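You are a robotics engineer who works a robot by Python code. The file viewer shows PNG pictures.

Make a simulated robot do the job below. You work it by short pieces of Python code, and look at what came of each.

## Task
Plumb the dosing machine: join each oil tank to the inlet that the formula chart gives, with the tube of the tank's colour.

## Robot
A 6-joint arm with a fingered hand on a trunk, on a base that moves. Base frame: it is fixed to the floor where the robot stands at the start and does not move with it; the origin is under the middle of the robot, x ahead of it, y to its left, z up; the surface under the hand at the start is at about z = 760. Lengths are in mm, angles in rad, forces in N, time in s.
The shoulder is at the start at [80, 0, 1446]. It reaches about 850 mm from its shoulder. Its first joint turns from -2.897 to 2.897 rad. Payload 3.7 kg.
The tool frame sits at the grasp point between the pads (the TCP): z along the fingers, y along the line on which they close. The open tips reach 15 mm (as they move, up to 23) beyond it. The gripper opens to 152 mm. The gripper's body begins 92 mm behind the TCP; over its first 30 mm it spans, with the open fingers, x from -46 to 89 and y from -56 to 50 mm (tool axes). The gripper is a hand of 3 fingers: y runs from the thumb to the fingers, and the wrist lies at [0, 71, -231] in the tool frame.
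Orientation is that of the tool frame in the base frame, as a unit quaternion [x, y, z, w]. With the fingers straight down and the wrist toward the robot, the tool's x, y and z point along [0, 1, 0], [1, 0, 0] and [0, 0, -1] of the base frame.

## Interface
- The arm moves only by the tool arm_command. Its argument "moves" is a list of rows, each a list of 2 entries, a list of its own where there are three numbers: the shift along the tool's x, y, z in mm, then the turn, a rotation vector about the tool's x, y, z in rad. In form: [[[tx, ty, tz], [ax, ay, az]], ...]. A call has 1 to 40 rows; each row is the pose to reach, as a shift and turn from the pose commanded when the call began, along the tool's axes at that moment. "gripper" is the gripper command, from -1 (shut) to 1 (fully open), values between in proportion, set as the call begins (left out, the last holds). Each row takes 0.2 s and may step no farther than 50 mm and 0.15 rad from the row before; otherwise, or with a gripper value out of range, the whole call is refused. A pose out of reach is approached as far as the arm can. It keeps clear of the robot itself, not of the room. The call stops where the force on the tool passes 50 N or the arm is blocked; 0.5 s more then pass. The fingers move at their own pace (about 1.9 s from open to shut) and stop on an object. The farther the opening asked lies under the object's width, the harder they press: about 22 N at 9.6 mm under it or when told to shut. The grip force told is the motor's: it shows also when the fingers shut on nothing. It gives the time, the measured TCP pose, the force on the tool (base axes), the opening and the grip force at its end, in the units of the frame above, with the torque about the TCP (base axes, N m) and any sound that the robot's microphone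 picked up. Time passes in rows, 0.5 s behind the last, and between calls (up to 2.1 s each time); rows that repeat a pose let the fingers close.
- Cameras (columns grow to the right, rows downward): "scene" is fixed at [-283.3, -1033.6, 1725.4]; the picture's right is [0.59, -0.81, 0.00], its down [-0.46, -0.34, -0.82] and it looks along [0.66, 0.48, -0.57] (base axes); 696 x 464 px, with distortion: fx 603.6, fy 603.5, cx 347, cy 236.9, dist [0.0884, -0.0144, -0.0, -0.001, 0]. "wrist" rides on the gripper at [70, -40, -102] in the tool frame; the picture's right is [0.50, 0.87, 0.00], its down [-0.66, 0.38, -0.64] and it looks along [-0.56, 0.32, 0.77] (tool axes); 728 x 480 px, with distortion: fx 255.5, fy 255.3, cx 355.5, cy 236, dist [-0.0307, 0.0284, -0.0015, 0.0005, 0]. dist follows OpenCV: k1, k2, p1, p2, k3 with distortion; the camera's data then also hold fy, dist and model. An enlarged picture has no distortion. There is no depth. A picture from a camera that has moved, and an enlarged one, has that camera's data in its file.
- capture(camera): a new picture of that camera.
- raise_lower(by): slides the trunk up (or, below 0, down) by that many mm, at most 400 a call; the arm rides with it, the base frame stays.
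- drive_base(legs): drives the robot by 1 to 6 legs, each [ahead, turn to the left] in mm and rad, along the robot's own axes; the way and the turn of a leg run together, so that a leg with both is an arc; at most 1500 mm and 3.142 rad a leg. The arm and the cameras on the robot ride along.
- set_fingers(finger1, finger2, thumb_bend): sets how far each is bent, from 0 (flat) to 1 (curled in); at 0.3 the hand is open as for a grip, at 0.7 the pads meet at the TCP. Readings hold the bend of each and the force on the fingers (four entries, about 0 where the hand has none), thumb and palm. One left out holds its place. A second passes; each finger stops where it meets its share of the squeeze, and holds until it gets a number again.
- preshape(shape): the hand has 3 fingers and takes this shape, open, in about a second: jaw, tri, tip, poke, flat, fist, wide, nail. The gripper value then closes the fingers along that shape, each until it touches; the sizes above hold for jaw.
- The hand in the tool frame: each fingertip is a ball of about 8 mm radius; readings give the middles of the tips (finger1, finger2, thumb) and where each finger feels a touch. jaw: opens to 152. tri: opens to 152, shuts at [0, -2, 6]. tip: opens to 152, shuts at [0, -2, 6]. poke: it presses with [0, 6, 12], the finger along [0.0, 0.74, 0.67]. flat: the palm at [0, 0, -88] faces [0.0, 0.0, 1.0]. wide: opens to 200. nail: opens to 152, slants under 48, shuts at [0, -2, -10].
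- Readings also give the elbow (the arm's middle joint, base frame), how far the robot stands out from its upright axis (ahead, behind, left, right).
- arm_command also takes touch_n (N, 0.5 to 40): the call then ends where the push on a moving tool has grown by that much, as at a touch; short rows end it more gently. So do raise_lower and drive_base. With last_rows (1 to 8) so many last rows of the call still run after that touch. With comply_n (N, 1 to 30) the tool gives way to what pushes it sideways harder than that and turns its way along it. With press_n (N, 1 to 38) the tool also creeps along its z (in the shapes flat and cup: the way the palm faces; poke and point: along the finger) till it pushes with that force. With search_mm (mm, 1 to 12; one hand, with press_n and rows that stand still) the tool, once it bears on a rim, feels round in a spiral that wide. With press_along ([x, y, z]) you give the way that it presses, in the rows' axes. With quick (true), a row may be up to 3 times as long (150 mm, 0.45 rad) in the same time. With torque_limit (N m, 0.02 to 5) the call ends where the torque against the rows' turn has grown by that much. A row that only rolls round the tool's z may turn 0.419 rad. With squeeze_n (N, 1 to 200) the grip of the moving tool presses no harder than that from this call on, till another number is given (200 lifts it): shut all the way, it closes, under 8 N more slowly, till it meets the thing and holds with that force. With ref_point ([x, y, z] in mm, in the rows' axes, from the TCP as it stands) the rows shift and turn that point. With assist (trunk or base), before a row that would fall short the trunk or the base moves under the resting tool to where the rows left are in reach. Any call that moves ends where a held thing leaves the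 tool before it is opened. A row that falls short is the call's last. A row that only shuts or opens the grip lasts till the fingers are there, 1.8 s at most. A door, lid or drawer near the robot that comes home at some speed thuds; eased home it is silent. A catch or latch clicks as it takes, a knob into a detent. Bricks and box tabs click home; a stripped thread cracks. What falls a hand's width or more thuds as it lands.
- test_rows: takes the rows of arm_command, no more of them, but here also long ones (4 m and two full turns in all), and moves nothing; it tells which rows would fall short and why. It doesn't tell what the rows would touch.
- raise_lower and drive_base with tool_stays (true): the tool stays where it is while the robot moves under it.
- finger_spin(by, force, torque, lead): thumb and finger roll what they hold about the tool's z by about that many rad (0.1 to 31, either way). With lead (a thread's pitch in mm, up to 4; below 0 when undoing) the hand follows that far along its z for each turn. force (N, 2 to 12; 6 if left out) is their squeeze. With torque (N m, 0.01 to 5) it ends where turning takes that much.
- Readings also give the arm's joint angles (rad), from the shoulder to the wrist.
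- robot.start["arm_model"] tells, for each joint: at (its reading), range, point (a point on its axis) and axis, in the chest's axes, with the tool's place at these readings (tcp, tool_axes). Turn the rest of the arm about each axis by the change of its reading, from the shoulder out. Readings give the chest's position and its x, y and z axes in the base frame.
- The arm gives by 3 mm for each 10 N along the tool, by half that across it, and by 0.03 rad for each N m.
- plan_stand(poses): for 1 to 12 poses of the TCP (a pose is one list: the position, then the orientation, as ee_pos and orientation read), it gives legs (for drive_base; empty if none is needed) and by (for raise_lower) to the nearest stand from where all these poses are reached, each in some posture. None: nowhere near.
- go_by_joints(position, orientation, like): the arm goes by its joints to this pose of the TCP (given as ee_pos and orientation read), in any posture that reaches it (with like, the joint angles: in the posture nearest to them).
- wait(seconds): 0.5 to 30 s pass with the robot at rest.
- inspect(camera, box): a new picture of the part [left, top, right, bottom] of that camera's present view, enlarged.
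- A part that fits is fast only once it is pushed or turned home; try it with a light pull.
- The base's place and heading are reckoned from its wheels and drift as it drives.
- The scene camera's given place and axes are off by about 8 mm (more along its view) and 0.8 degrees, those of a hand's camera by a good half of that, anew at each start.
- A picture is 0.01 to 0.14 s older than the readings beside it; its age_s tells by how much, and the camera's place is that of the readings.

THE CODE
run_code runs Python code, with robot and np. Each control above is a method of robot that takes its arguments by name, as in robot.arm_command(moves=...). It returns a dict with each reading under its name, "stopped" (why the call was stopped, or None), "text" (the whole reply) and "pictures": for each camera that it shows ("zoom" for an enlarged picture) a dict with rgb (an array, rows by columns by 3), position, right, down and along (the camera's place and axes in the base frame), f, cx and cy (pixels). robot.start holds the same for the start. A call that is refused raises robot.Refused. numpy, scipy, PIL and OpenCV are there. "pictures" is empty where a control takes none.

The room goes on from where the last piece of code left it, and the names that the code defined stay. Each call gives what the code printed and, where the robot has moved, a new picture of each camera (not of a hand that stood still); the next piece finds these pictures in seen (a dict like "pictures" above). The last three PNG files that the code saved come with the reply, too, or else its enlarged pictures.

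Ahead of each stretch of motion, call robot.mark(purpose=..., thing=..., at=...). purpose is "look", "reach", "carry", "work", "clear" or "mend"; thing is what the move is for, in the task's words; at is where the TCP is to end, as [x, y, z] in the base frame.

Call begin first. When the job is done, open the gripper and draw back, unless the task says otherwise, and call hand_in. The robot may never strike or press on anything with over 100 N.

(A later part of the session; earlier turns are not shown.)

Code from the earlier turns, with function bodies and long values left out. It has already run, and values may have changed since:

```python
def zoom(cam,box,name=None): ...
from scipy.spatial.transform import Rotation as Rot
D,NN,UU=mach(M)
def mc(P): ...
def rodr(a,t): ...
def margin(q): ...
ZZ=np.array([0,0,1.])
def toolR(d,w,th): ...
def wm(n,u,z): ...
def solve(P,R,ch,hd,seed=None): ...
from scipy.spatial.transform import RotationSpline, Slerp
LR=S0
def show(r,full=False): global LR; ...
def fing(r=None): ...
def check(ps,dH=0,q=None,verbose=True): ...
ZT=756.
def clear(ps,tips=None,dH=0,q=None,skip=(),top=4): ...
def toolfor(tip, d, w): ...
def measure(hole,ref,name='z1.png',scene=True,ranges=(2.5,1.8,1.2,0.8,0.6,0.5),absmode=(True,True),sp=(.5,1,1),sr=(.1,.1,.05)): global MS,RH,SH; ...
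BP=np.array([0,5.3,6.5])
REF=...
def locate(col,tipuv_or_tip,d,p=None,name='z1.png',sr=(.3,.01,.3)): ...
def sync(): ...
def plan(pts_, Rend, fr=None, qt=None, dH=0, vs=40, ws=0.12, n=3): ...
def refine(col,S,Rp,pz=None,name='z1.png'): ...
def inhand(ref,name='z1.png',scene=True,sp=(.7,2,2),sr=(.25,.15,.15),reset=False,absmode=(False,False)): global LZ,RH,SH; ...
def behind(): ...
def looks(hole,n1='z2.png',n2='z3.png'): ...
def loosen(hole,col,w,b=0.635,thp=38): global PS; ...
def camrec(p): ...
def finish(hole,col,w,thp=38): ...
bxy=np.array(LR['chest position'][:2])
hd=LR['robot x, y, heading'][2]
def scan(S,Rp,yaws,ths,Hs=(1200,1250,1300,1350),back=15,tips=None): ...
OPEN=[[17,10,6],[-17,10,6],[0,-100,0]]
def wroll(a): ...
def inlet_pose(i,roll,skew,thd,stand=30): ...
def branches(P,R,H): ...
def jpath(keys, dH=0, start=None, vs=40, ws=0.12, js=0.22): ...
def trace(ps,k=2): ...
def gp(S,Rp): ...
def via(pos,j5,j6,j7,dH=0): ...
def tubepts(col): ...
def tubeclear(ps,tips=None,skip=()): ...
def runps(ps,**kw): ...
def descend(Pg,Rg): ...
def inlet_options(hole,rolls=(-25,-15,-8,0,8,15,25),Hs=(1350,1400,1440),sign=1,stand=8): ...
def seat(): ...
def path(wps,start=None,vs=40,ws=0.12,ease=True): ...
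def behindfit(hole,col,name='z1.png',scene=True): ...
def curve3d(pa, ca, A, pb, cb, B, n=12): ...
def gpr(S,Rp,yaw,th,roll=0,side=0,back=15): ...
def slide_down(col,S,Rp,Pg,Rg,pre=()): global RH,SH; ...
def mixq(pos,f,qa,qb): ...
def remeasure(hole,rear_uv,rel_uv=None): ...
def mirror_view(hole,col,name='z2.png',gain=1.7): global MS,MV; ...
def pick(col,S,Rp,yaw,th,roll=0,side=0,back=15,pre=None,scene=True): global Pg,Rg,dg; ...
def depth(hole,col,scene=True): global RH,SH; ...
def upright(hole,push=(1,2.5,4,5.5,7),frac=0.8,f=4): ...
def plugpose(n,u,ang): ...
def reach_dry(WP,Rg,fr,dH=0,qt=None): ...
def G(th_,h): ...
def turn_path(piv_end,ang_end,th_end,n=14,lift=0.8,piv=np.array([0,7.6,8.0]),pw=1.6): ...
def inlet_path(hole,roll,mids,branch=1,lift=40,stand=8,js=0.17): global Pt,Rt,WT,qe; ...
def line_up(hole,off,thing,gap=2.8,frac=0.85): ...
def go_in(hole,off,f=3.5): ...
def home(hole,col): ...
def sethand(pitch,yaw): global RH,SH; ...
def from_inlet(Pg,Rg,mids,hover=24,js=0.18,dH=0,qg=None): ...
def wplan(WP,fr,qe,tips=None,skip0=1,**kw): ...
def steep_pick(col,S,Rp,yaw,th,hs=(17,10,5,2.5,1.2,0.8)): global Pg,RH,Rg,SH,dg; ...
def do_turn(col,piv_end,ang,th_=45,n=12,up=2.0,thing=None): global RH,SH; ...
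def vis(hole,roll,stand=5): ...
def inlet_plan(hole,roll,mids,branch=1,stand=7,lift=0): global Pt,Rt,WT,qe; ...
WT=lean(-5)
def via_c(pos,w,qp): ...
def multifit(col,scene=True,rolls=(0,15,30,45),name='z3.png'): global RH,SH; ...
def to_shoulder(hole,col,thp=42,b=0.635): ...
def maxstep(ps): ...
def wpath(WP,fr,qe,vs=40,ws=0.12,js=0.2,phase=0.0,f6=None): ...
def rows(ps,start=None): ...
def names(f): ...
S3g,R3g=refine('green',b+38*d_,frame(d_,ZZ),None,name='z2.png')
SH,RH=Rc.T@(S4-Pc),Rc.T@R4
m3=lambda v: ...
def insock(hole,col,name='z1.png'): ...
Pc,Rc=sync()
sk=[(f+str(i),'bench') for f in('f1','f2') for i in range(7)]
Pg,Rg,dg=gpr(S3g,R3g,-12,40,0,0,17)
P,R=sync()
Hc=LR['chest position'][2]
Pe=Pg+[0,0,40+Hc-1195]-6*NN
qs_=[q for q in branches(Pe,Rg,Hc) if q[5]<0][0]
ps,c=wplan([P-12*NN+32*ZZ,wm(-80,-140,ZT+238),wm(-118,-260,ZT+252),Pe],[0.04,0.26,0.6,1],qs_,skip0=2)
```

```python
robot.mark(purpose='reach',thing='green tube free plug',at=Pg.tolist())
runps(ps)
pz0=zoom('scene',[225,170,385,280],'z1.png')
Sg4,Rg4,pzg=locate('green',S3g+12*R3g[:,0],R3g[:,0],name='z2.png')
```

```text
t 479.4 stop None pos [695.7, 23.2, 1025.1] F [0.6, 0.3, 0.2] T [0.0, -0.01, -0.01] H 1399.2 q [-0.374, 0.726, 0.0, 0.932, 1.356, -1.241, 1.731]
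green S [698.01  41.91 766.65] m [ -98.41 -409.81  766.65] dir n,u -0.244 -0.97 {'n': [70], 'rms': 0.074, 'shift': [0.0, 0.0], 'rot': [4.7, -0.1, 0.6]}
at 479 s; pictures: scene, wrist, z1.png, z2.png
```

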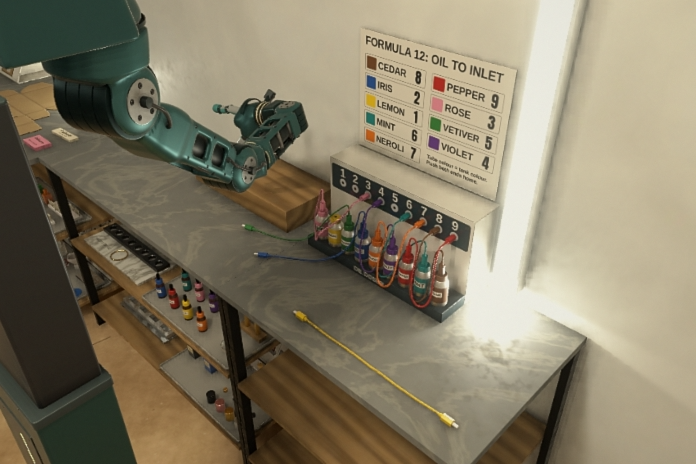

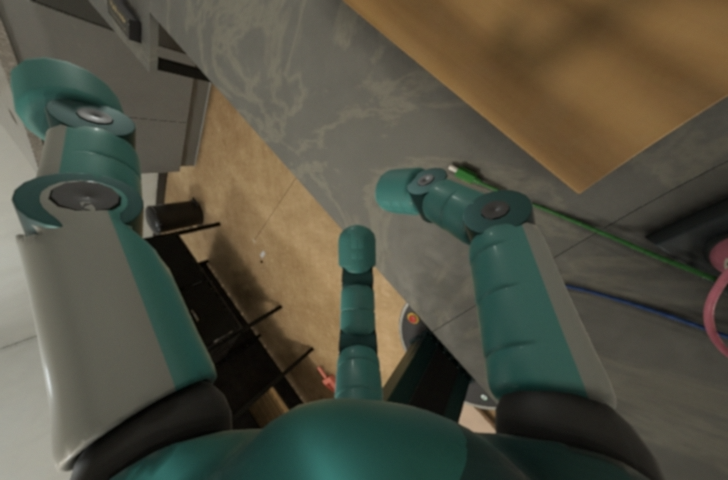

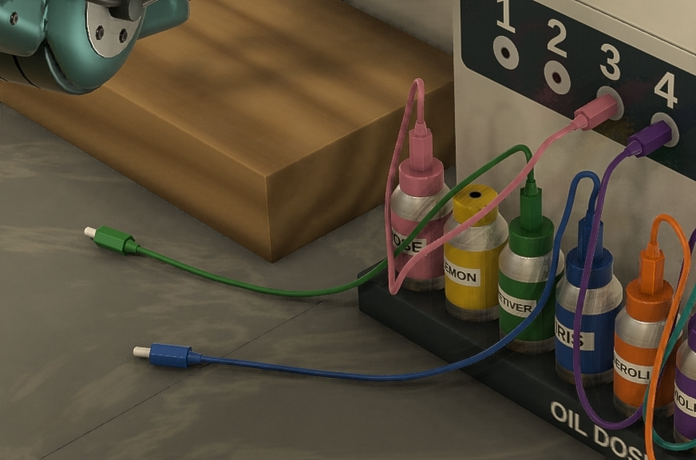

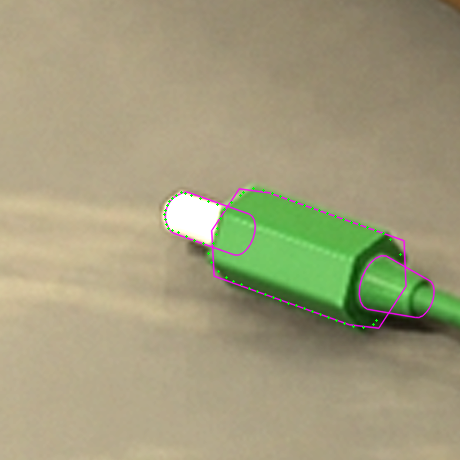

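```python
P,R=sync();dz=round(Pg[2]+30-P[2]);print(dz)
clear([(P+[0,0,dz],R)],dH=dz,top=4)
show(robot.raise_lower(by=dz));fing()
S2,R2=refine('green',Sg4,Rg4,pzg,name='z1.png');print(mc(S2),R2[:,0]@NN)
Pg,Rg,dg=gpr(S2,R2,-11,40,0,0,16)
clear([(Pg,Rg)],skip=sk);check([(Pg-[0,0,4],Rg)])
```

```text
-214
  clear [('f12', 'block', np.float64(12.8), 0), ('f13', 'block', np.float64(19.1), 0), ('f11', 'block', np.float64(20.9), 0), ('f14', 'block', np.float64(25.4), 0)]
t 482.3 stop None pos [695.7, 23.0, 812.8] F [-0.3, 0.4, -0.4] T [0.0, 0.02, 0.04] H 1188.7 q [-0.375, 0.724, 0.0, 0.937, 1.354, -1.239, 1.735]
  bend [0.64, 0.64, 0.24] ff [0.0, 0.1, 0.1, 0.0, 0.0, 0.0] tips [[17.3, 11.0, 5.7], [-17.2, 9.5, 5.9], [-0.2, -107.2, -4.6]] w 103.5 gf 0.0
refined by [-1.3  -3.07  0.  ] {'n': [21], 'rms': 0.071, 'shift': [-0.0, -0.0], 'rot': [0.2, 0.1, -0.2]}
[ -99.24 -406.58  766.65] -0.24004741530447654
  clear [('f12', 'block', np.float64(8.5), 0), ('f11', 'block', np.float64(11.8), 0), ('f13', 'block', np.float64(15.0), 0), ('f10', 'block', np.float64(15.9), 0)]
rows 1 ok True margin 0.64 maxstep 0.27 min|j6| 1.22 elbow z 972 end [-0.37  0.78  0.    0.67  1.43 -1.22  1.51]
at 482 s; pictures: scene, wrist, z1.png
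```

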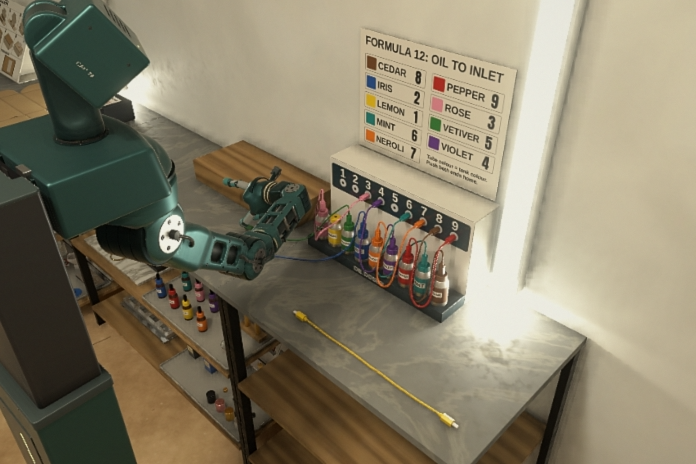

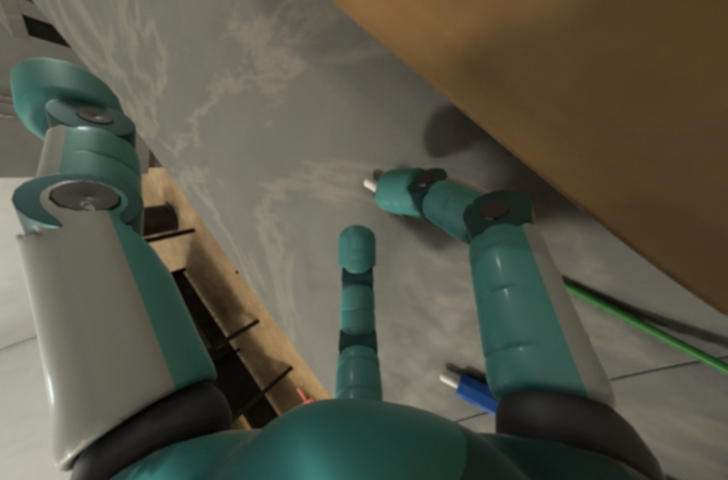

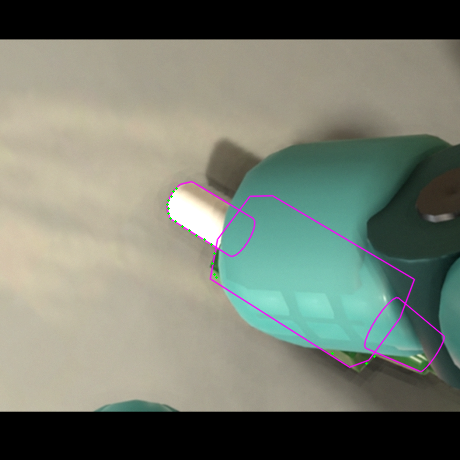

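```python
def pick2(col,S,Rp,yaw,th,roll=0,side=0,back=16,pre=None,scene=True):
    global Pg,Rg,dg
    Pg,Rg,dg=gpr(S,Rp,yaw,th,roll,side,back)
    slide_down(col,S,Rp,Pg,Rg,pre=[Pg+[0,0,8]] if pre is None else [Pg+p for p in pre])
    mid=SH-15*RH[:,0]
    if abs(mid[0]+side)<3.5 and LR['ee_pos'][2]-Pg[2]<2.5:
        show(robot.set_fingers(finger1=0.665,finger2=0.665));fing()
        show(robot.set_fingers(finger1=0.8,finger2=0.8));fing()
        inhand(REF[col],name='z3.png',scene=scene);return seat()
robot.mark(purpose='reach',thing='green tube free plug',at=Pg.tolist())
pick2('green',S2,R2,-11,40,0,0,16,scene=False)
```

```text
rows 9 ok True margin 0.63 maxstep 0.07 min|j6| 1.22 elbow z 959 end [-0.37  0.79  0.    0.67  1.43 -1.22  1.51]
t 484.7 stop stopped in row 8: the force on the tool changed by as much as was asked; the commanded pose now lies on the row's line, as far along as the tool got pos [698.1, 23.1, 781.5] F [0.1, 0.6, 1.6] T [0.0, -0.04, 0.01] H 1188.7 q [-0.372, 0.773, 0.0, 0.724, 1.407, -1.229, 1.557]
  > touch: [[13.3, 12.9, 15.8], [-13.2, 13.3, 16.5], -]
  z over plan 1.3 [0.9, 0.9, 0.1, 0.1, 0.0, 0.0]
between fingers: mid [ 1.27  8.73 10.65] dir [-0.21 -0.76  0.61] {'n': [51], 'rms': 0.107, 'shift': [0.0, -0.0], 'rot': [13.6, -0.6, 0.9]}
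t 486.0 stop None pos [698.5, 23.1, 780.3] F [0.1, 0.5, -0.3] T [0.02, 0.03, 0.0] H 1188.7 q [-0.372, 0.773, 0.0, 0.723, 1.407, -1.227, 1.555]
  bend [0.66, 0.65, 0.24] ff [0.1, 0.0, 0.0, 0.0, 0.1, 0.0] tips [[16.0, 9.1, 5.0], [-16.0, 8.9, 5.1], [-0.2, -107.2, -4.6]] w 102.2 gf 0.0
t 487.0 stop None pos [698.6, 23.1, 780.4] F [0.5, -1.0, 0.3] T [-0.02, 0.05, -0.01] H 1188.7 q [-0.372, 0.773, 0.0, 0.723, 1.407, -1.227, 1.555]
  > touch: [[6.1, 6.4, 4.1], [-7.2, 8.1, 5.3], -]
  bend [0.68, 0.67, 0.24] ff [10.2, 10.1, 0.0, 0.0, 0.0, 0.0] tips [[11.9, 6.9, 3.3], [-12.6, 7.1, 5.5], [-0.2, -107.2, -4.6]] w 99.5 gf 10.0
inhand mid [-1.72  7.36 11.83] tip [ -3.61 -14.68  27.31] pitch 35.1 yaw -4.0 {'n': [39], 'rms': 0.066, 'shift': [-0.0, 0.0], 'rot': [3.1, -6.0, -6.2]}
pinch 19.1 behind the shoulder, 6.3 off the axis
at 487 s; pictures: scene, wrist, z2.png, z3.png
```

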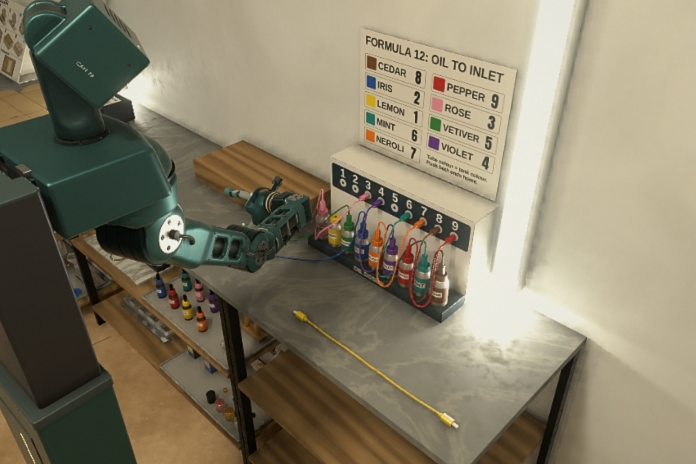

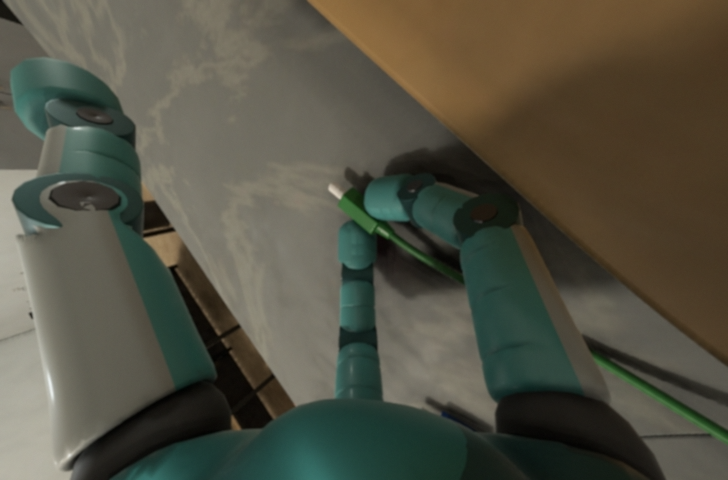

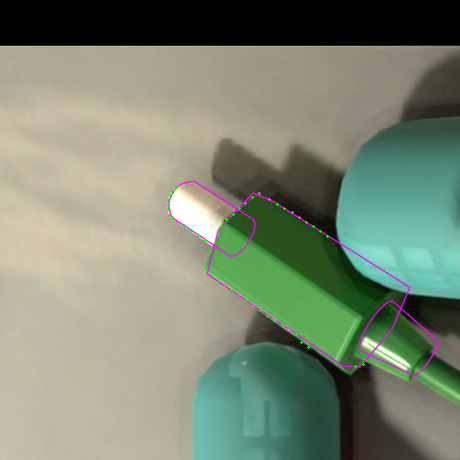

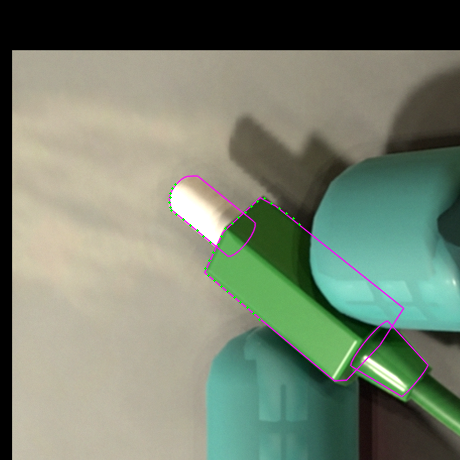

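```python
def inlet_opts2(hole,rolls,Hs,stand=7):
    for H in Hs:
        for roll in rolls:
            w=wroll(roll);Pt,Rt=toolfor(D[hole]-stand*NN,NN,w)
            for q in branches(Pt,Rt,H):
                if margin(q)>0.1 and q[3]>.4:
                    Rn=toolR(NN,w,np.radians(42));Pn=D[hole]-38*NN-Rn@BP
                    pp=[(Pt+(Pn-Pt)*s,Slerp([0,1],Rot.from_matrix([Rt,Rn]))(s).as_matrix()) for s in (0.25,0.5,0.75,1)]+[(Pn+12*NN,Rn)]
                    print(H,roll,'m%.2f'%margin(q),q,end=' ');dH=H-LR['chest position'][2]
                    check(pp,q=q,dH=dH);clear([(Pt+12*NN,Rt)]+pp[-2:],q=q,dH=dH,top=2)
inlet_opts2('I4',(-20,-10,0,10,20),(1340,1400,1450))
for r in (-20,-10,0,10,20): print(r,vis('I4',r))
```

```text
1340 -20 m0.29 [-0.16  0.35  0.    1.55  2.57  0.64  0.19] rows 5 ok True margin 0.14 maxstep 0.05 min|j6| 0.43 elbow z 1021 end [-0.11  0.31  0.    1.52  2.71  0.43  0.07]
  clear [('f24', 'plugI3', np.float64(-0.4), 0), ('f25', 'plugI3', np.float64(5.5), 0)]
1400 -20 m0.31 [-0.16  0.33  0.    1.35 -0.79 -0.47 -2.69] rows 5 ok True margin 0.28 maxstep 0.06 min|j6| 0.24 elbow z 1080 end [-0.11  0.31  0.    1.3  -0.81 -0.24 -2.68]
  clear [('f24', 'plugI3', np.float64(-0.4), 0), ('f25', 'plugI3', np.float64(5.5), 0)]
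1400 -20 m0.49 [-0.16  0.33  0.    1.35  2.35  0.47  0.45] rows 5 ok True margin 0.49 maxstep 0.06 min|j6| 0.24 elbow z 1080 end [-0.11  0.31  0.    1.3   2.33  0.24  0.46]
  clear [('f24', 'plugI3', np.float64(-0.4), 0), ('f25', 'plugI3', np.float64(5.5), 0)]
1400 -10 m0.21 [-0.1   0.32  0.    1.4  -0.53 -0.46 -2.79] rows 5 ok True margin 0.11 maxstep 0.06 min|j6| 0.22 elbow z 1079 end [-0.06  0.3   0.    1.34 -0.45 -0.22 -2.87]
  clear [('f24', 'plugI3', np.float64(0.2), 0), ('f25', 'plugI3', np.float64(6.1), 0)]
1400 -10 m0.25 [-0.1   0.32  0.    1.4   2.61  0.46  0.35] rows 5 ok True margin 0.15 maxstep 0.06 min|j6| 0.22 elbow z 1079 end [-0.06  0.3   0.    1.34  2.69  0.22  0.28]
  clear [('f24', 'plugI3', np.float64(0.2), 0), ('f25', 'plugI3', np.float64(6.1), 0)]
1400 0 m0.12 [-0.03  0.31  0.    1.43 -0.26 -0.45 -2.88] rows 5 ok True margin -0.07 maxstep 0.08 min|j6| 0.21 elbow z 1079 end [ 0.    0.29  0.    1.35 -0.07 -0.21 -3.07]
  clear [('f24', 'plugI3', np.float64(2.3), 0), ('f14', 'plugI5', np.float64(5.4), 0)]
1450 -20 m0.73 [-0.16  0.36  0.    1.12 -1.18 -0.36 -2.27] rows 5 ok True margin 0.80 maxstep 0.20 min|j6| 0.18 elbow z 1134 end [-0.11  0.34  0.    1.05 -1.81 -0.18 -1.66]
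  clear [('f24', 'plugI3', np.float64(-0.4), 0), ('f25', 'plugI3', np.float64(5.5), 0)]
1450 -20 m0.60 [-0.16  0.36  0.    1.12  1.96  0.36  0.87] rows 5 ok True margin 0.65 maxstep 0.20 min|j6| 0.18 elbow z 1134 end [-0.11  0.34  0.    1.05  1.33  0.18  1.48]
  clear [('f24', 'plugI3', np.float64(-0.4), 0), ('f25', 'plugI3', np.float64(5.5), 0)]
1450 -10 m0.55 [-0.1   0.33  0.    1.19 -0.84 -0.3  -2.45] rows 5 ok True margin 0.60 maxstep 0.29 min|j6| 0.10 elbow z 1132 end [-0.06  0.33  0.    1.1  -1.63 -0.1  -1.68]
  clear [('f24', 'plugI3', np.float64(0.2), 0), ('f25', 'plugI3', np.float64(6.1), 0)]
1450 -10 m0.56 [-0.1   0.33  0.    1.19  2.3   0.3   0.69] rows 5 ok True margin 0.62 maxstep 0.29 min|j6| 0.10 elbow z 1132 end [-0.06  0.33  0.    1.1   1.51  0.1   1.46]
  clear [('f24', 'plugI3', np.float64(0.2), 0), ('f25', 'plugI3', np.float64(6.1), 0)]
1450 0 m0.32 [-0.03  0.32  0.    1.23 -0.45 -0.27 -2.69] rows 5 ok True margin 0.32 maxstep 0.63 min|j6| 0.02 elbow z 1132 end [-0.    0.32  0.    1.12 -1.11 -0.02 -2.03]
  clear [('f24', 'plugI3', np.float64(2.3), 0), ('f14', 'plugI5', np.float64(5.4), 0)]
1450 0 m0.17 [-0.03  0.32  0.    1.23  2.7   0.27  0.46] rows 5 ok True margin 0.17 maxstep 0.64 min|j6| 0.02 elbow z 1132 end [0.   0.32 0.   1.12 2.02 0.02 1.13]
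  clear [('f24', 'plugI3', np.float64(2.3), 0), ('f14', 'plugI5', np.float64(5.4), 0)]
1450 20 m0.19 [ 0.11  0.33  0.    1.19 -2.67  0.25 -0.13] rows 5 ok True margin 0.36 maxstep 0.43 min|j6| 0.15 elbow z 1133 end [ 0.11  0.34  0.    1.06 -1.3   0.15 -1.51]
  clear [('f14', 'plugI5', np.float64(2.5), 0), ('th6', 'mach', np.float64(4.1), 0)]
-20 [(3.8, 'f15'), (4.8, 'f14')]
-10 [(4.2, 'f15'), (5.3, 'f16')]
0 [(5.9, 'f15'), (6.2, 'f16')]
10 [(7.6, 'f16'), (8.6, 'f15')]
20 [(-0.3, 'body'), (9.2, 'f10')]
at 487 s; pictures: none, as the robot has not moved
```

```python
P,R=sync();d_=R@RH[:,0];print(np.degrees(np.arctan2(d_@NN,-(d_@UU))))
for ang in (25,40,55):
    Rm=rodr(ZZ,-np.radians(ang))@R;dd=Rm@RH[:,0]
    Pm=wm(-200,-110,ZT+48)
    for q in branches(Pm,Rm,LR['chest position'][2]):
        print(ang,round(dd@NN,2),q,round(margin(q),2))
Pt,Rt=toolfor(D['I4']-7*NN,NN,wroll(-14));print(branches(Pt,Rt,1410))
```

```text
-6.891647628711352
25 0.31 [ 0.25  0.05  0.    2.    1.34 -1.53  2.07] 0.48
25 0.31 [ 0.25  0.05  0.    2.   -1.8   1.53 -1.07] -0.57
40 0.54 [ 0.2  -0.09  0.    2.16  1.17 -1.26  2.18] 0.4
40 0.54 [ 0.2  -0.09  0.    2.16 -1.97  1.26 -0.96] -0.3
55 0.74 [ 0.06 -0.22  0.    2.28  0.89 -0.95  2.37] 0.29
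55 0.74 [ 0.06 -0.22  0.    2.28 -2.25  0.95 -0.77] 0.01
[array([-0.13,  0.33,  0.  ,  1.35, -0.68, -0.43, -2.7 ]), array([-0.13,  0.33,  0.  ,  1.35,  2.46,  0.43,  0.44])]
at 487 s; pictures: none, as the robot has not moved
```

```python
Rm=rodr(ZZ,-np.radians(30))@R;Pm=wm(-195,-115,ZT+52)
W=plan([P+[0,0,20]-5*NN,wm(-150,-330,ZT+56),wm(-190,-220,ZT+54),Pm],Rm,fr=[0.02,0.25,0.65,1])
ps=path(W,vs=30);ok,q=check(ps);c=clear(ps[1:],top=4);trace(ps,1);tubeclear(ps,skip=('green',))
tx=robot.test_rows(moves=rows(ps))['text'].split('\n')[0];print(tx)
```

```text
rows 13 ok True margin 0.51 maxstep 0.27 min|j6| 1.24 elbow z 848 end [ 0.22  0.02  0.    2.05  1.28 -1.43  2.12]
  clear [('f26', 'bench', np.float64(34.6), 0), ('f25', 'bench', np.float64(34.8), 0), ('f15', 'bench', np.float64(36.2), 0), ('f16', 'bench', np.float64(36.4), 0)]
[[-103, -390, 42], [-122, -371, 51], [-139, -348, 55], [-154, -323, 56], [-167, -297, 56], [-177, -270, 55], [-186, -242, 54], [-191, -213, 54], [-194, -185, 53], [-196, -156, 53], [-196, -136, 52], [-196, -123, 52], [-195, -115, 52], [-195, -115, 52]]
  tubes [(38, 'blue', 'f15', 5)]
every row is in reach
at 487 s; pictures: scene, wrist
```

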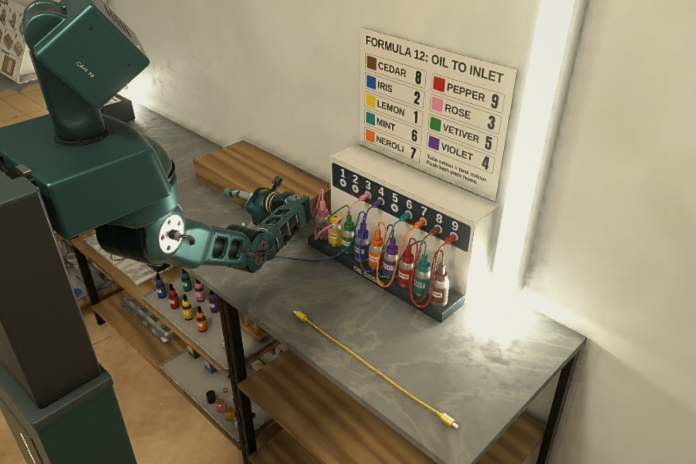

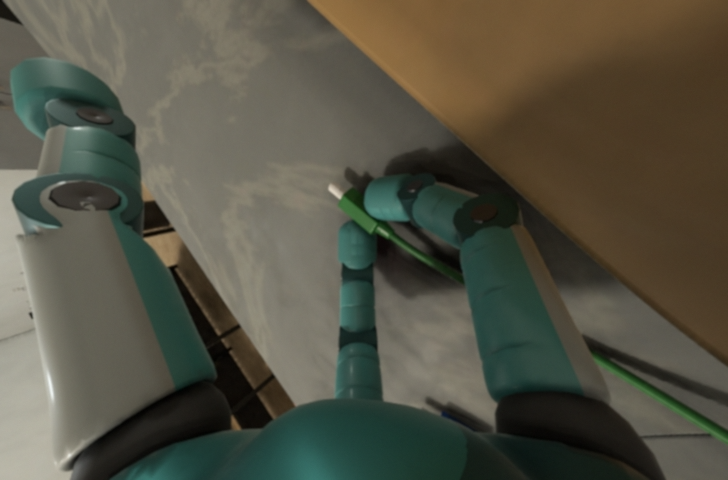

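```python
robot.mark(purpose='carry',thing='green tube free plug to inlet 5',at=Pt.tolist())
show(robot.raise_lower(by=round(1405-LR['chest position'][2])));fing()
inhand(REF['green'],name='z3.png',scene=False);seat()
ps,c=inlet_plan('I4',-14,[(-175,-270,200,0.22),(-180,-130,185,0.5),(-95,-20,215,0.8)],branch=1,stand=7)
print(maxstep(ps))
```

```text
t 490.3 stop None pos [697.2, 22.5, 994.5] F [-0.7, -0.4, -0.5] T [-0.04, 0.02, 0.02] H 1401.6 q [-0.374, 0.771, 0.0, 0.728, 1.407, -1.227, 1.559]
  > touch: [[5.7, 7.4, 4.3], [-7.6, 7.3, 5.3], -]
  bend [0.68, 0.67, 0.24] ff [10.1, 10.0, 0.0, 0.0, 0.1, 0.1] tips [[11.9, 6.9, 3.3], [-12.6, 7.1, 5.5], [-0.2, -107.2, -4.6]] w 99.5 gf 9.0
inhand mid [-0.8   6.73  9.69] tip [ -2.56 -15.31  25.18] pitch 35.1 yaw -3.7 {'n': [48], 'rms': 0.021, 'shift': [0.0, -0.0], 'rot': [5.1, -0.1, -0.3]}
pinch 18.3 behind the shoulder, 4.2 off the axis
phase 0 rows 21 j6 near 0 [-0.17 -0.05  0.08] margin 0.36 would fall short: row 15 (row 15: the arm can't take that pose from this posture; short by
phase 0.25 rows 21 j6 near 0 [-0.14 -0.02  0.12] margin 0.36 would fall short: row 15 (row 15: joint 4 at its end (1 is at the shoulder); short by 32.0
phase -0.25 rows 21 j6 near 0 [-0.08  0.05  0.17] margin 0.36 would fall short: row 15 (row 15: joint 4 at its end (1 is at the shoulder); short by 13.0
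phase 0.45 rows 21 j6 near 0 [-0.11  0.01  0.14] margin 0.36 every row is in reach
[[-104, -381, 232], [-120, -363, 225], [-143, -334, 216], [-161, -307, 208], [-173, -280, 202], [-178, -253, 197], [-181, -226, 193], [-183, -198, 190], [-183, -170, 187], [-182, -142, 185], [-176, -115, 186], [-164, -88, 193], [-145, -61, 202], [-118, -36, 212], [-86, -16, 215], [-48, -6, 215], [-14, -2, 214], [5, -2, 202], [14, -2, 194], [21, -2, 190], [26, -2, 187], [26, -2, 187]]
  clear [('th6', 'mach', np.float64(8.3), 20), ('f25', 'plugI3', np.float64(9.0), 20), ('th5', 'mach', np.float64(9.0), 20), ('f24', 'plugI3', np.float64(9.2), 20)]
press pose rows 5 ok True margin 0.29 maxstep 0.06 min|j6| 0.23 elbow z 1081 end [-0.08  0.3   0.    1.33  2.54  0.23  0.36]
  clear [('f24', 'plugI3', np.float64(4.7), 1), ('f25', 'plugI3', np.float64(7.0), 1), ('f14', 'plugI5', np.float64(7.4), 1), ('f15', 'plugI5', np.float64(8.9), 1)]
(0.13326750292816963, np.float64(38.742034892044735))
at 490 s; pictures: scene, wrist, z3.png
```

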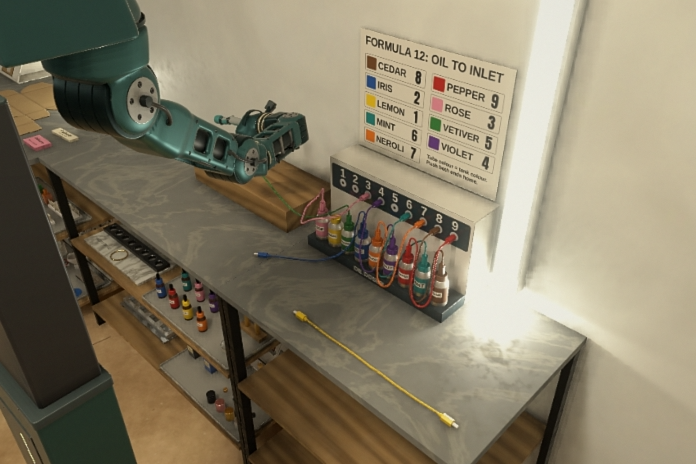

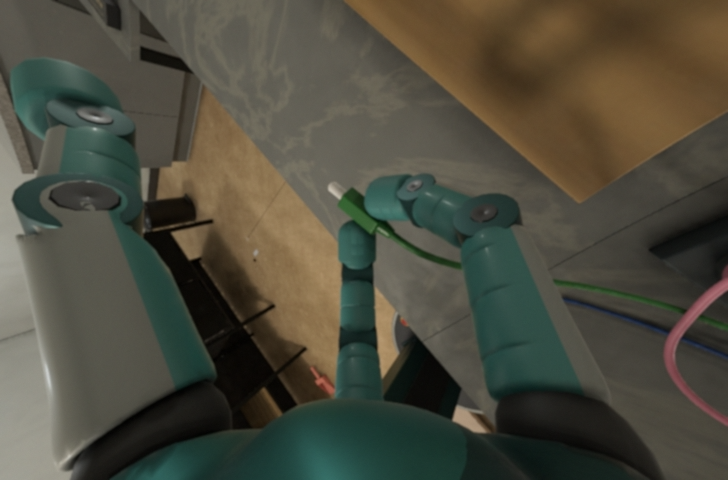

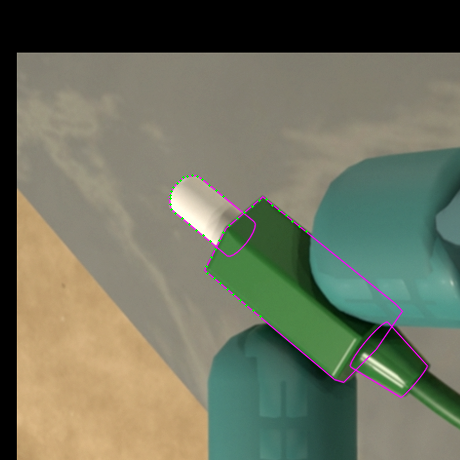

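```python
runps(ps);fing();print(LR['joint angles'])
pz0=zoom('scene',[290,160,450,300],'z2.png')
off=measure('I4',REF['green'])
```

```text
t 495.8 stop None pos [760.8, -378.9, 947.2] F [1.2, -0.3, 0.0] T [0.01, 0.02, 0.0] H 1401.6 q [-0.133, 0.332, 0.0, 1.358, 2.48, 0.449, 0.421]
  > touch: [[6.2, 6.8, 3.7], [-6.6, 7.0, 5.1], -]
  bend [0.68, 0.67, 0.24] ff [9.7, 9.6, 0.0, 0.0, 0.0, 0.0] tips [[11.1, 7.1, 4.2], [-12.6, 7.1, 5.5], [-0.2, -107.2, -4.6]] w 99.4 gf 9.5
[-0.133, 0.332, 0.0, 1.358, 2.48, 0.449, 0.421]
inhand tip [ -1.95 -15.41  25.74] pitch 35.3 yaw -2.9 {'n': [48, 28], 'rms': 0.042, 'shift': [-0.0, 0.0, 0.63, 2.86], 'rot': [0.0, -0.2, -0.9]} hole w 0.78 r 3.32 s 0.78 r 3.33
  hole-tip (n,u,z) wrist+pose [5.92 2.56 1.32]
  hole-tip (n,u,z) two views  [ 6.56  2.09 -0.63] skew [0.1, 0.1] [0.2, 0.2]
  plug dir (n,u,z) [ 1.    0.02 -0.  ] pose [ 760.6  -377.82  945.3 ] [760.8, -378.9, 947.2]
at 496 s; pictures: scene, wrist, z2.png, z1.png
```

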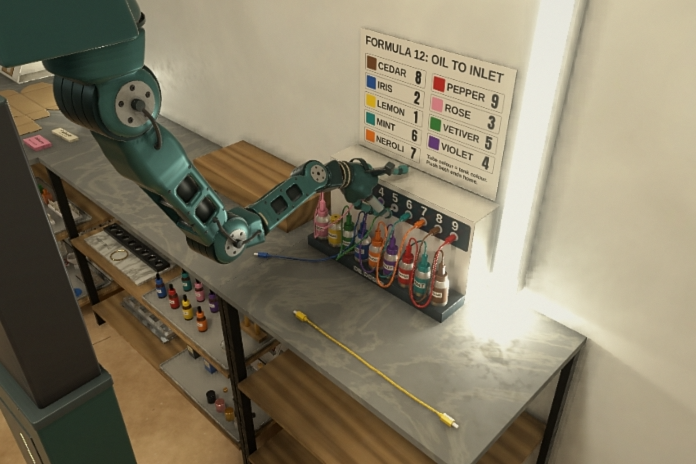

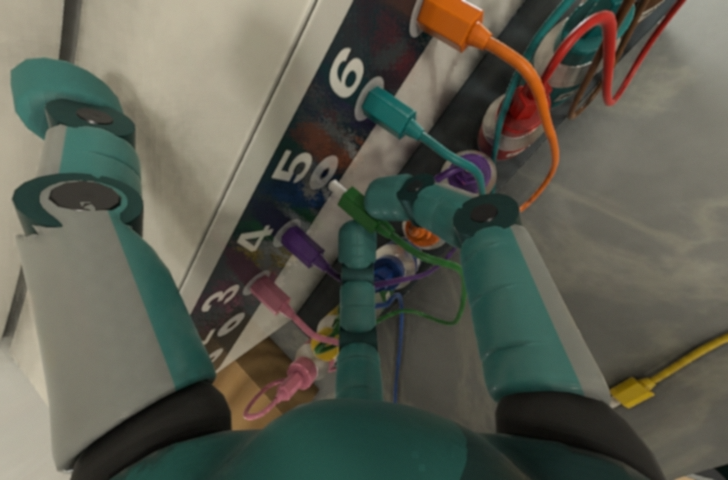

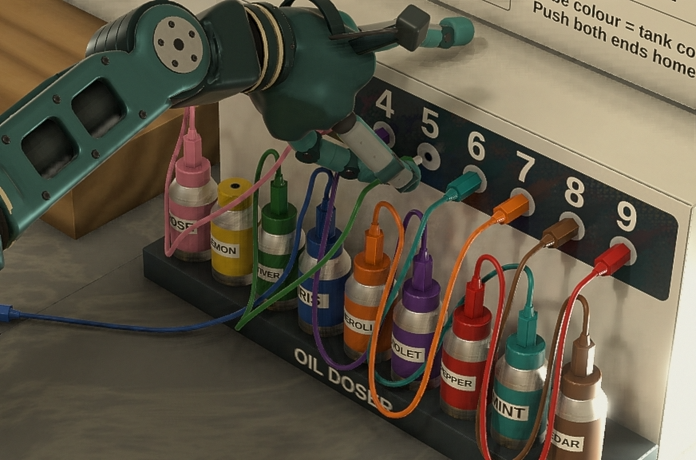

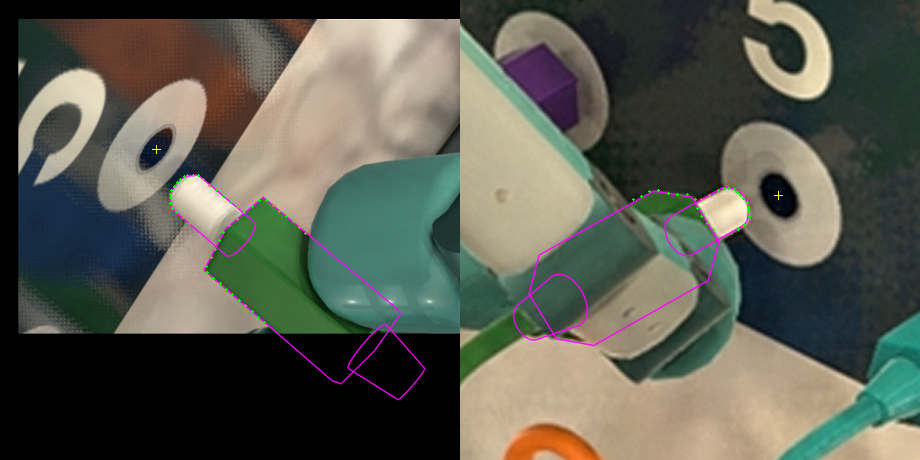

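```python
line_up('I4',off,'green tube plug into inlet 5');fing()
off=measure('I4',REF['green'])
```

```text
t 496.7 stop None pos [763.5, -381.8, 946.0] F [-0.1, -0.4, 0.2] T [-0.02, -0.01, 0.0] H 1401.6 q [-0.117, 0.34, 0.0, 1.344, 2.525, 0.424, 0.377]
  > touch: [[6.2, 7.6, 3.9], [-7.1, 6.6, 4.7], -]
  bend [0.68, 0.67, 0.24] ff [9.6, 9.7, 0.1, 0.0, 0.0, 0.0] tips [[11.1, 7.1, 4.2], [-12.6, 7.1, 5.5], [-0.2, -107.2, -4.6]] w 99.4 gf 9.7
inhand tip [ -1.85 -15.49  25.63] pitch 35.1 yaw -2.7 {'n': [50, 28], 'rms': 0.043, 'shift': [-0.0, 0.0, -0.68, 2.63], 'rot': [-0.1, -0.2, -0.1]} hole w 0.70 r 3.26 s 0.48 r 3.37
  hole-tip (n,u,z) wrist+pose [ 1.88 -0.05  1.04]
  hole-tip (n,u,z) two views  [ 2.46 -0.5  -0.64] skew [0.4, 0.4] [0.5, 0.5]
  plug dir (n,u,z) [1.   0.01 0.01] pose [ 763.58 -380.35  945.28] [763.5, -381.8, 946.0]
at 497 s; pictures: scene, wrist, z1.png
```

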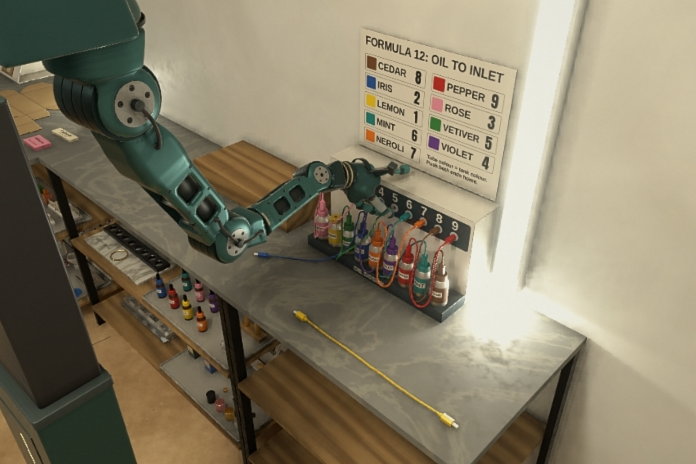

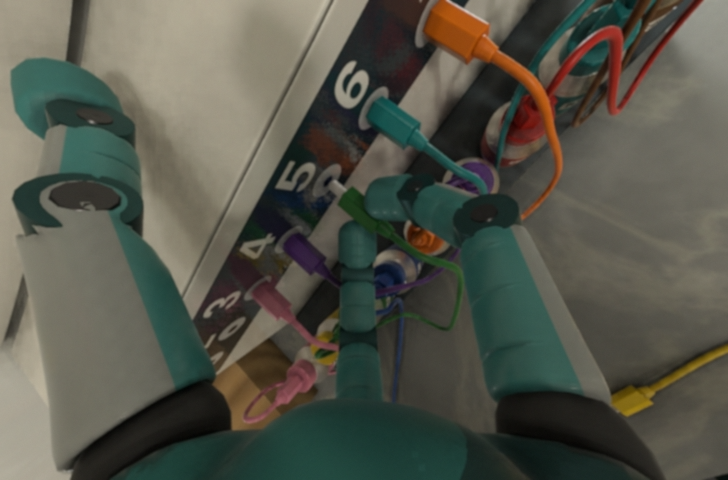

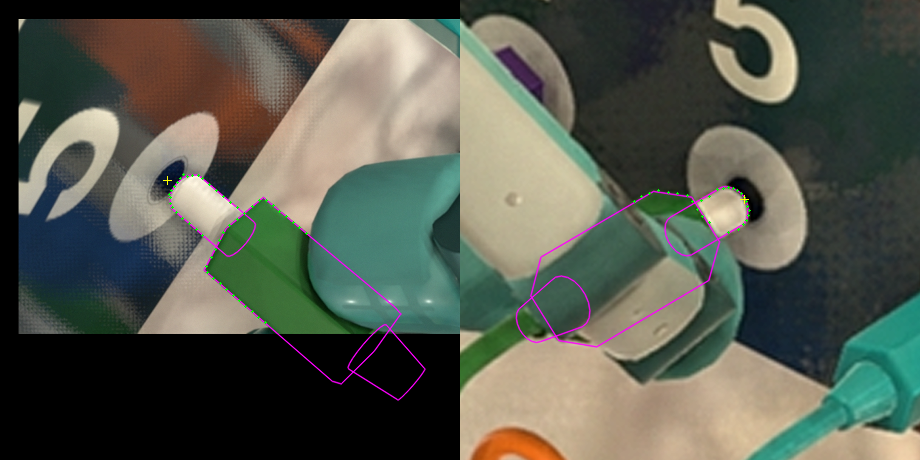

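```python
print(m3(off));go_in('I4',off+0.2*ZZ+0.1*UU,f=4)
```

```text
[ 2.46 -0.5  -0.64]
t 499.1 stop stopped in row 9: the force on the tool changed by as much as was asked; the commanded pose now lies on the row's line, as far along as the tool got pos [772.9, -382.1, 945.2] F [0.3, -0.8, 0.2] T [-0.03, -0.02, -0.03] H 1401.6 q [-0.117, 0.367, 0.0, 1.299, 2.501, 0.408, 0.403]
  > touch: [[6.2, 7.0, 4.2], [-7.2, 7.0, 4.4], -]
  bend [0.68, 0.67, 0.24] ff [10.1, 9.7, 0.0, 0.0, 0.0, 0.1] tips [[11.1, 7.1, 4.2], [-12.6, 7.1, 5.5], [-0.2, -107.2, -4.6]] w 99.3 gf 9.6
moved 6.374396914988287 deep by the arm
at 499 s; pictures: scene, wrist, z1.png, z2.png
```

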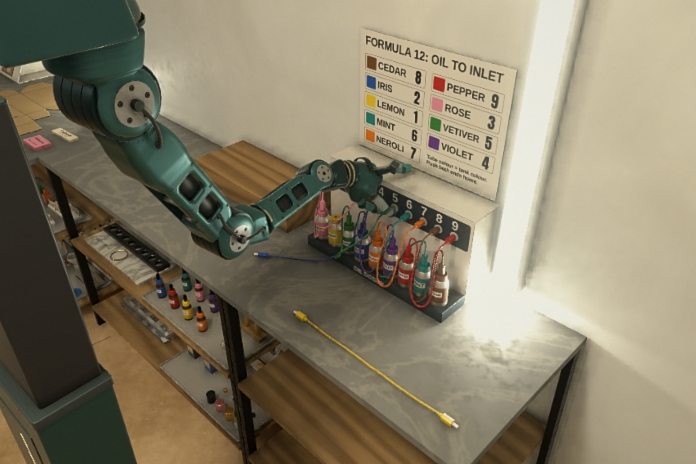

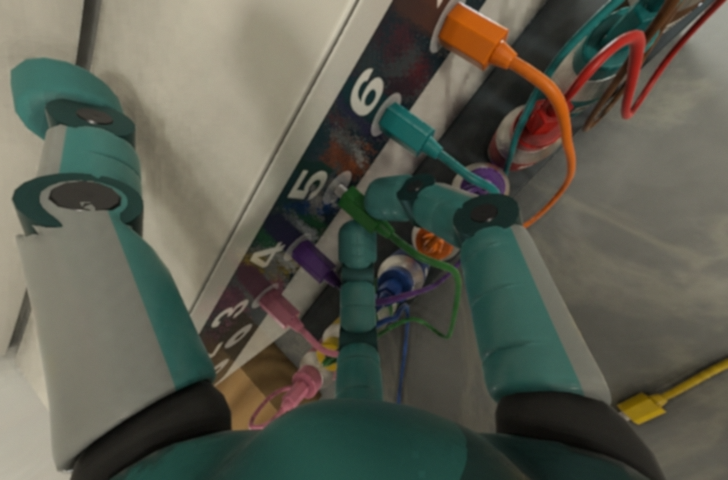

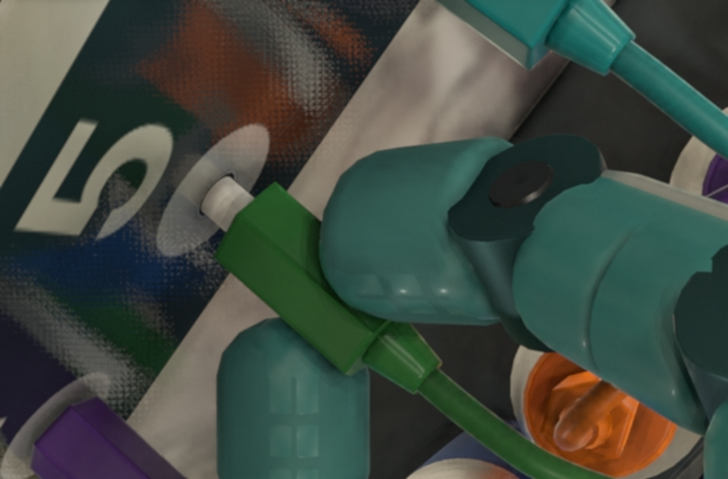

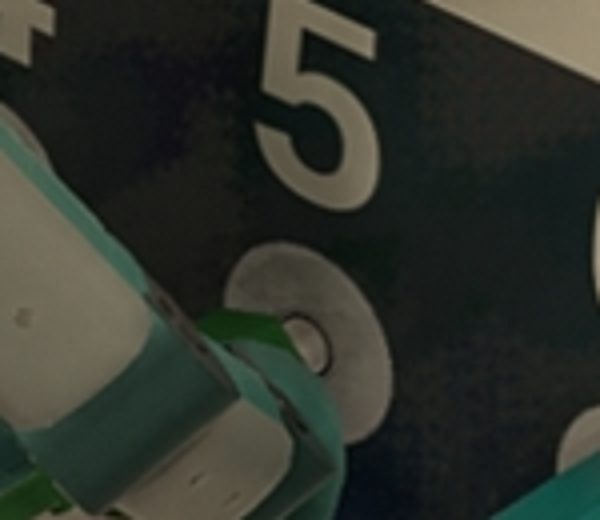

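```python
def to_shoulder(hole,col,thp=42,b=0.635,dn=-1.0):
    ax=-ZZ if hole[0]=='T' else NN
    if loosen(hole,col,WT,b=b,thp=thp):
        PS['Pn']=PS['Pn']+(dn*NN-0.5*ZZ if hole[0]=='I' else 0.5*ZZ)
        ps=path([(PS['Pn'],PS['Rn'])],start=(PS['P'],PS['R']),vs=9,ws=0.08,ease=False);ok,q=check(ps);clear(ps+[(PS['Pn']+12*ax,PS['Rn'])])
        assert ok
        behind();looks(hole);return True
    looks(hole)
print(to_shoulder('I4','green',thp=42,b=0.645))
```

```text
t 500.1 stop None pos [773.0, -382.0, 945.1] F [0.8, 0.1, -0.2] T [0.01, 0.0, -0.02] H 1401.6 q [-0.117, 0.367, 0.0, 1.3, 2.503, 0.41, 0.401]
shoulder-hole [-5.82  1.24 -2.67] moved in hand [-0.17 -0.25  1.19] dir [1.   0.03 0.09] {'n': [48], 'rms': 0.069, 'shift': [0.0, -0.0], 'rot': [-3.1, -5.1, -0.6]}
rows 3 ok True margin 0.32 maxstep 0.06 min|j6| 0.23 elbow z 1080 end [-0.08  0.26  0.    1.37  2.54  0.23  0.36]
  clear [('f15', 'plugI5', np.float64(3.9), 3), ('f25', 'plugI3', np.float64(4.8), 0), ('f24', 'plugI3', np.float64(5.1), 0), ('f14', 'plugI5', np.float64(5.9), 3)]
t 501.0 stop None pos [753.4, -380.5, 939.4] F [0.3, 0.0, 1.0] T [0.07, 0.02, 0.02] H 1401.6 q [-0.084, 0.255, 0.0, 1.374, 2.559, 0.23, 0.347]
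t 502.6 stop None pos [754.0, -379.4, 939.3] F [1.2, 0.0, -0.5] T [-0.01, 0.02, 0.0] H 1401.6 q [-0.084, 0.255, 0.0, 1.375, 2.56, 0.229, 0.346]
  bend [0.71, 0.72, 0.24] ff [0.0, 0.1, 0.1, 0.0, 0.0, 0.0] tips [[8.1, 4.9, 1.7], [-7.3, 3.8, 1.2], [-0.2, -107.2, -4.6]] w 97.0 gf 0.1
True
at 503 s; pictures: scene, wrist, z1.png, z2.png, z3.png
```

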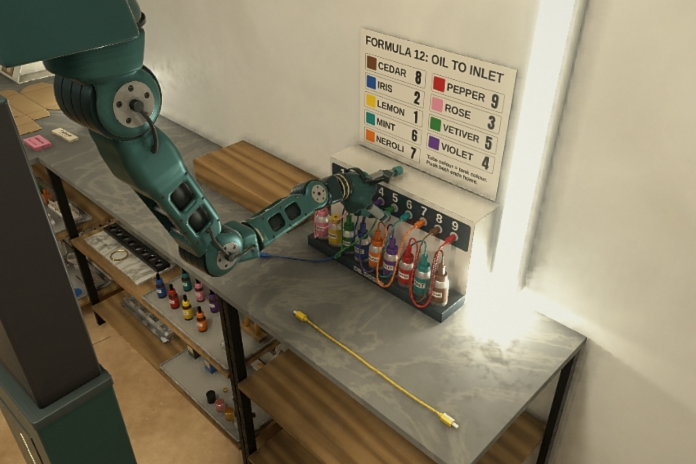

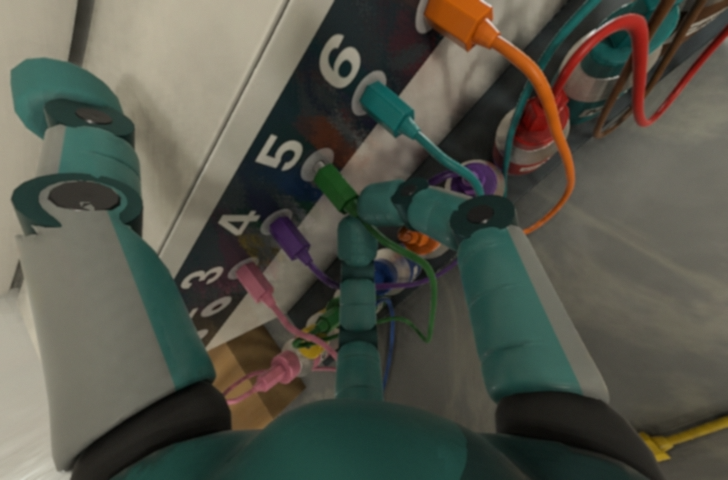

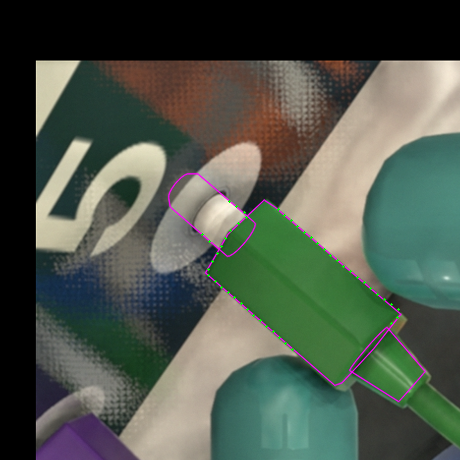

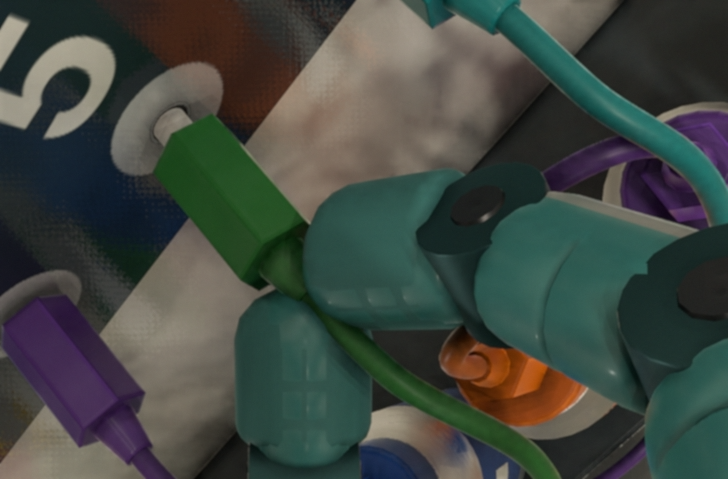

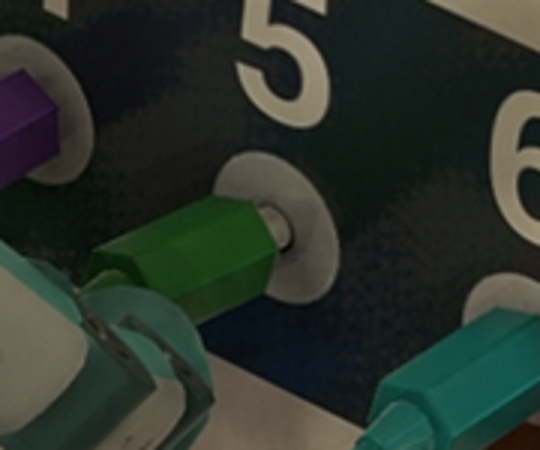

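```python
home('I4','green')
```

```text
t 505.2 stop stopped in row 10: the force on the tool changed by as much as was asked; the commanded pose now lies on the row's line, as far along as the tool got pos [764.0, -381.7, 935.0] F [-5.2, 0.1, 0.7] T [0.05, 0.05, 0.01] H 1402.2 q [-0.082, 0.302, 0.0, 1.29, 2.491, 0.213, 0.417]
  > touch: [[7.8, -1.6, 4.9], -, -]
  > heard: snap
went 9.9
  bend [0.72, 0.72, 0.31] ff [0.4, 0.1, 0.0, 0.1, 0.0, 0.1] tips [[8.0, 5.6, 0.4], [-7.1, 4.1, -0.7], [-0.5, -106.5, -5.4]] w 95.5 gf 0.1
t 506.2 stop None pos [761.9, -380.3, 935.7] F [6.7, -1.8, 0.6] T [0.04, -0.01, 0.02] H 1400.9 q [-0.082, 0.278, 0.0, 1.33, 2.515, 0.218, 0.391]
['T0', 'T2', 'T3', 'T7', 'T8', 'I7', 'T6', 'I8', 'T5', 'I3', 'I5', 'T4', 'I6', 'I2', 'I4']
at 506 s; pictures: scene, wrist, z2.png, z3.png
```

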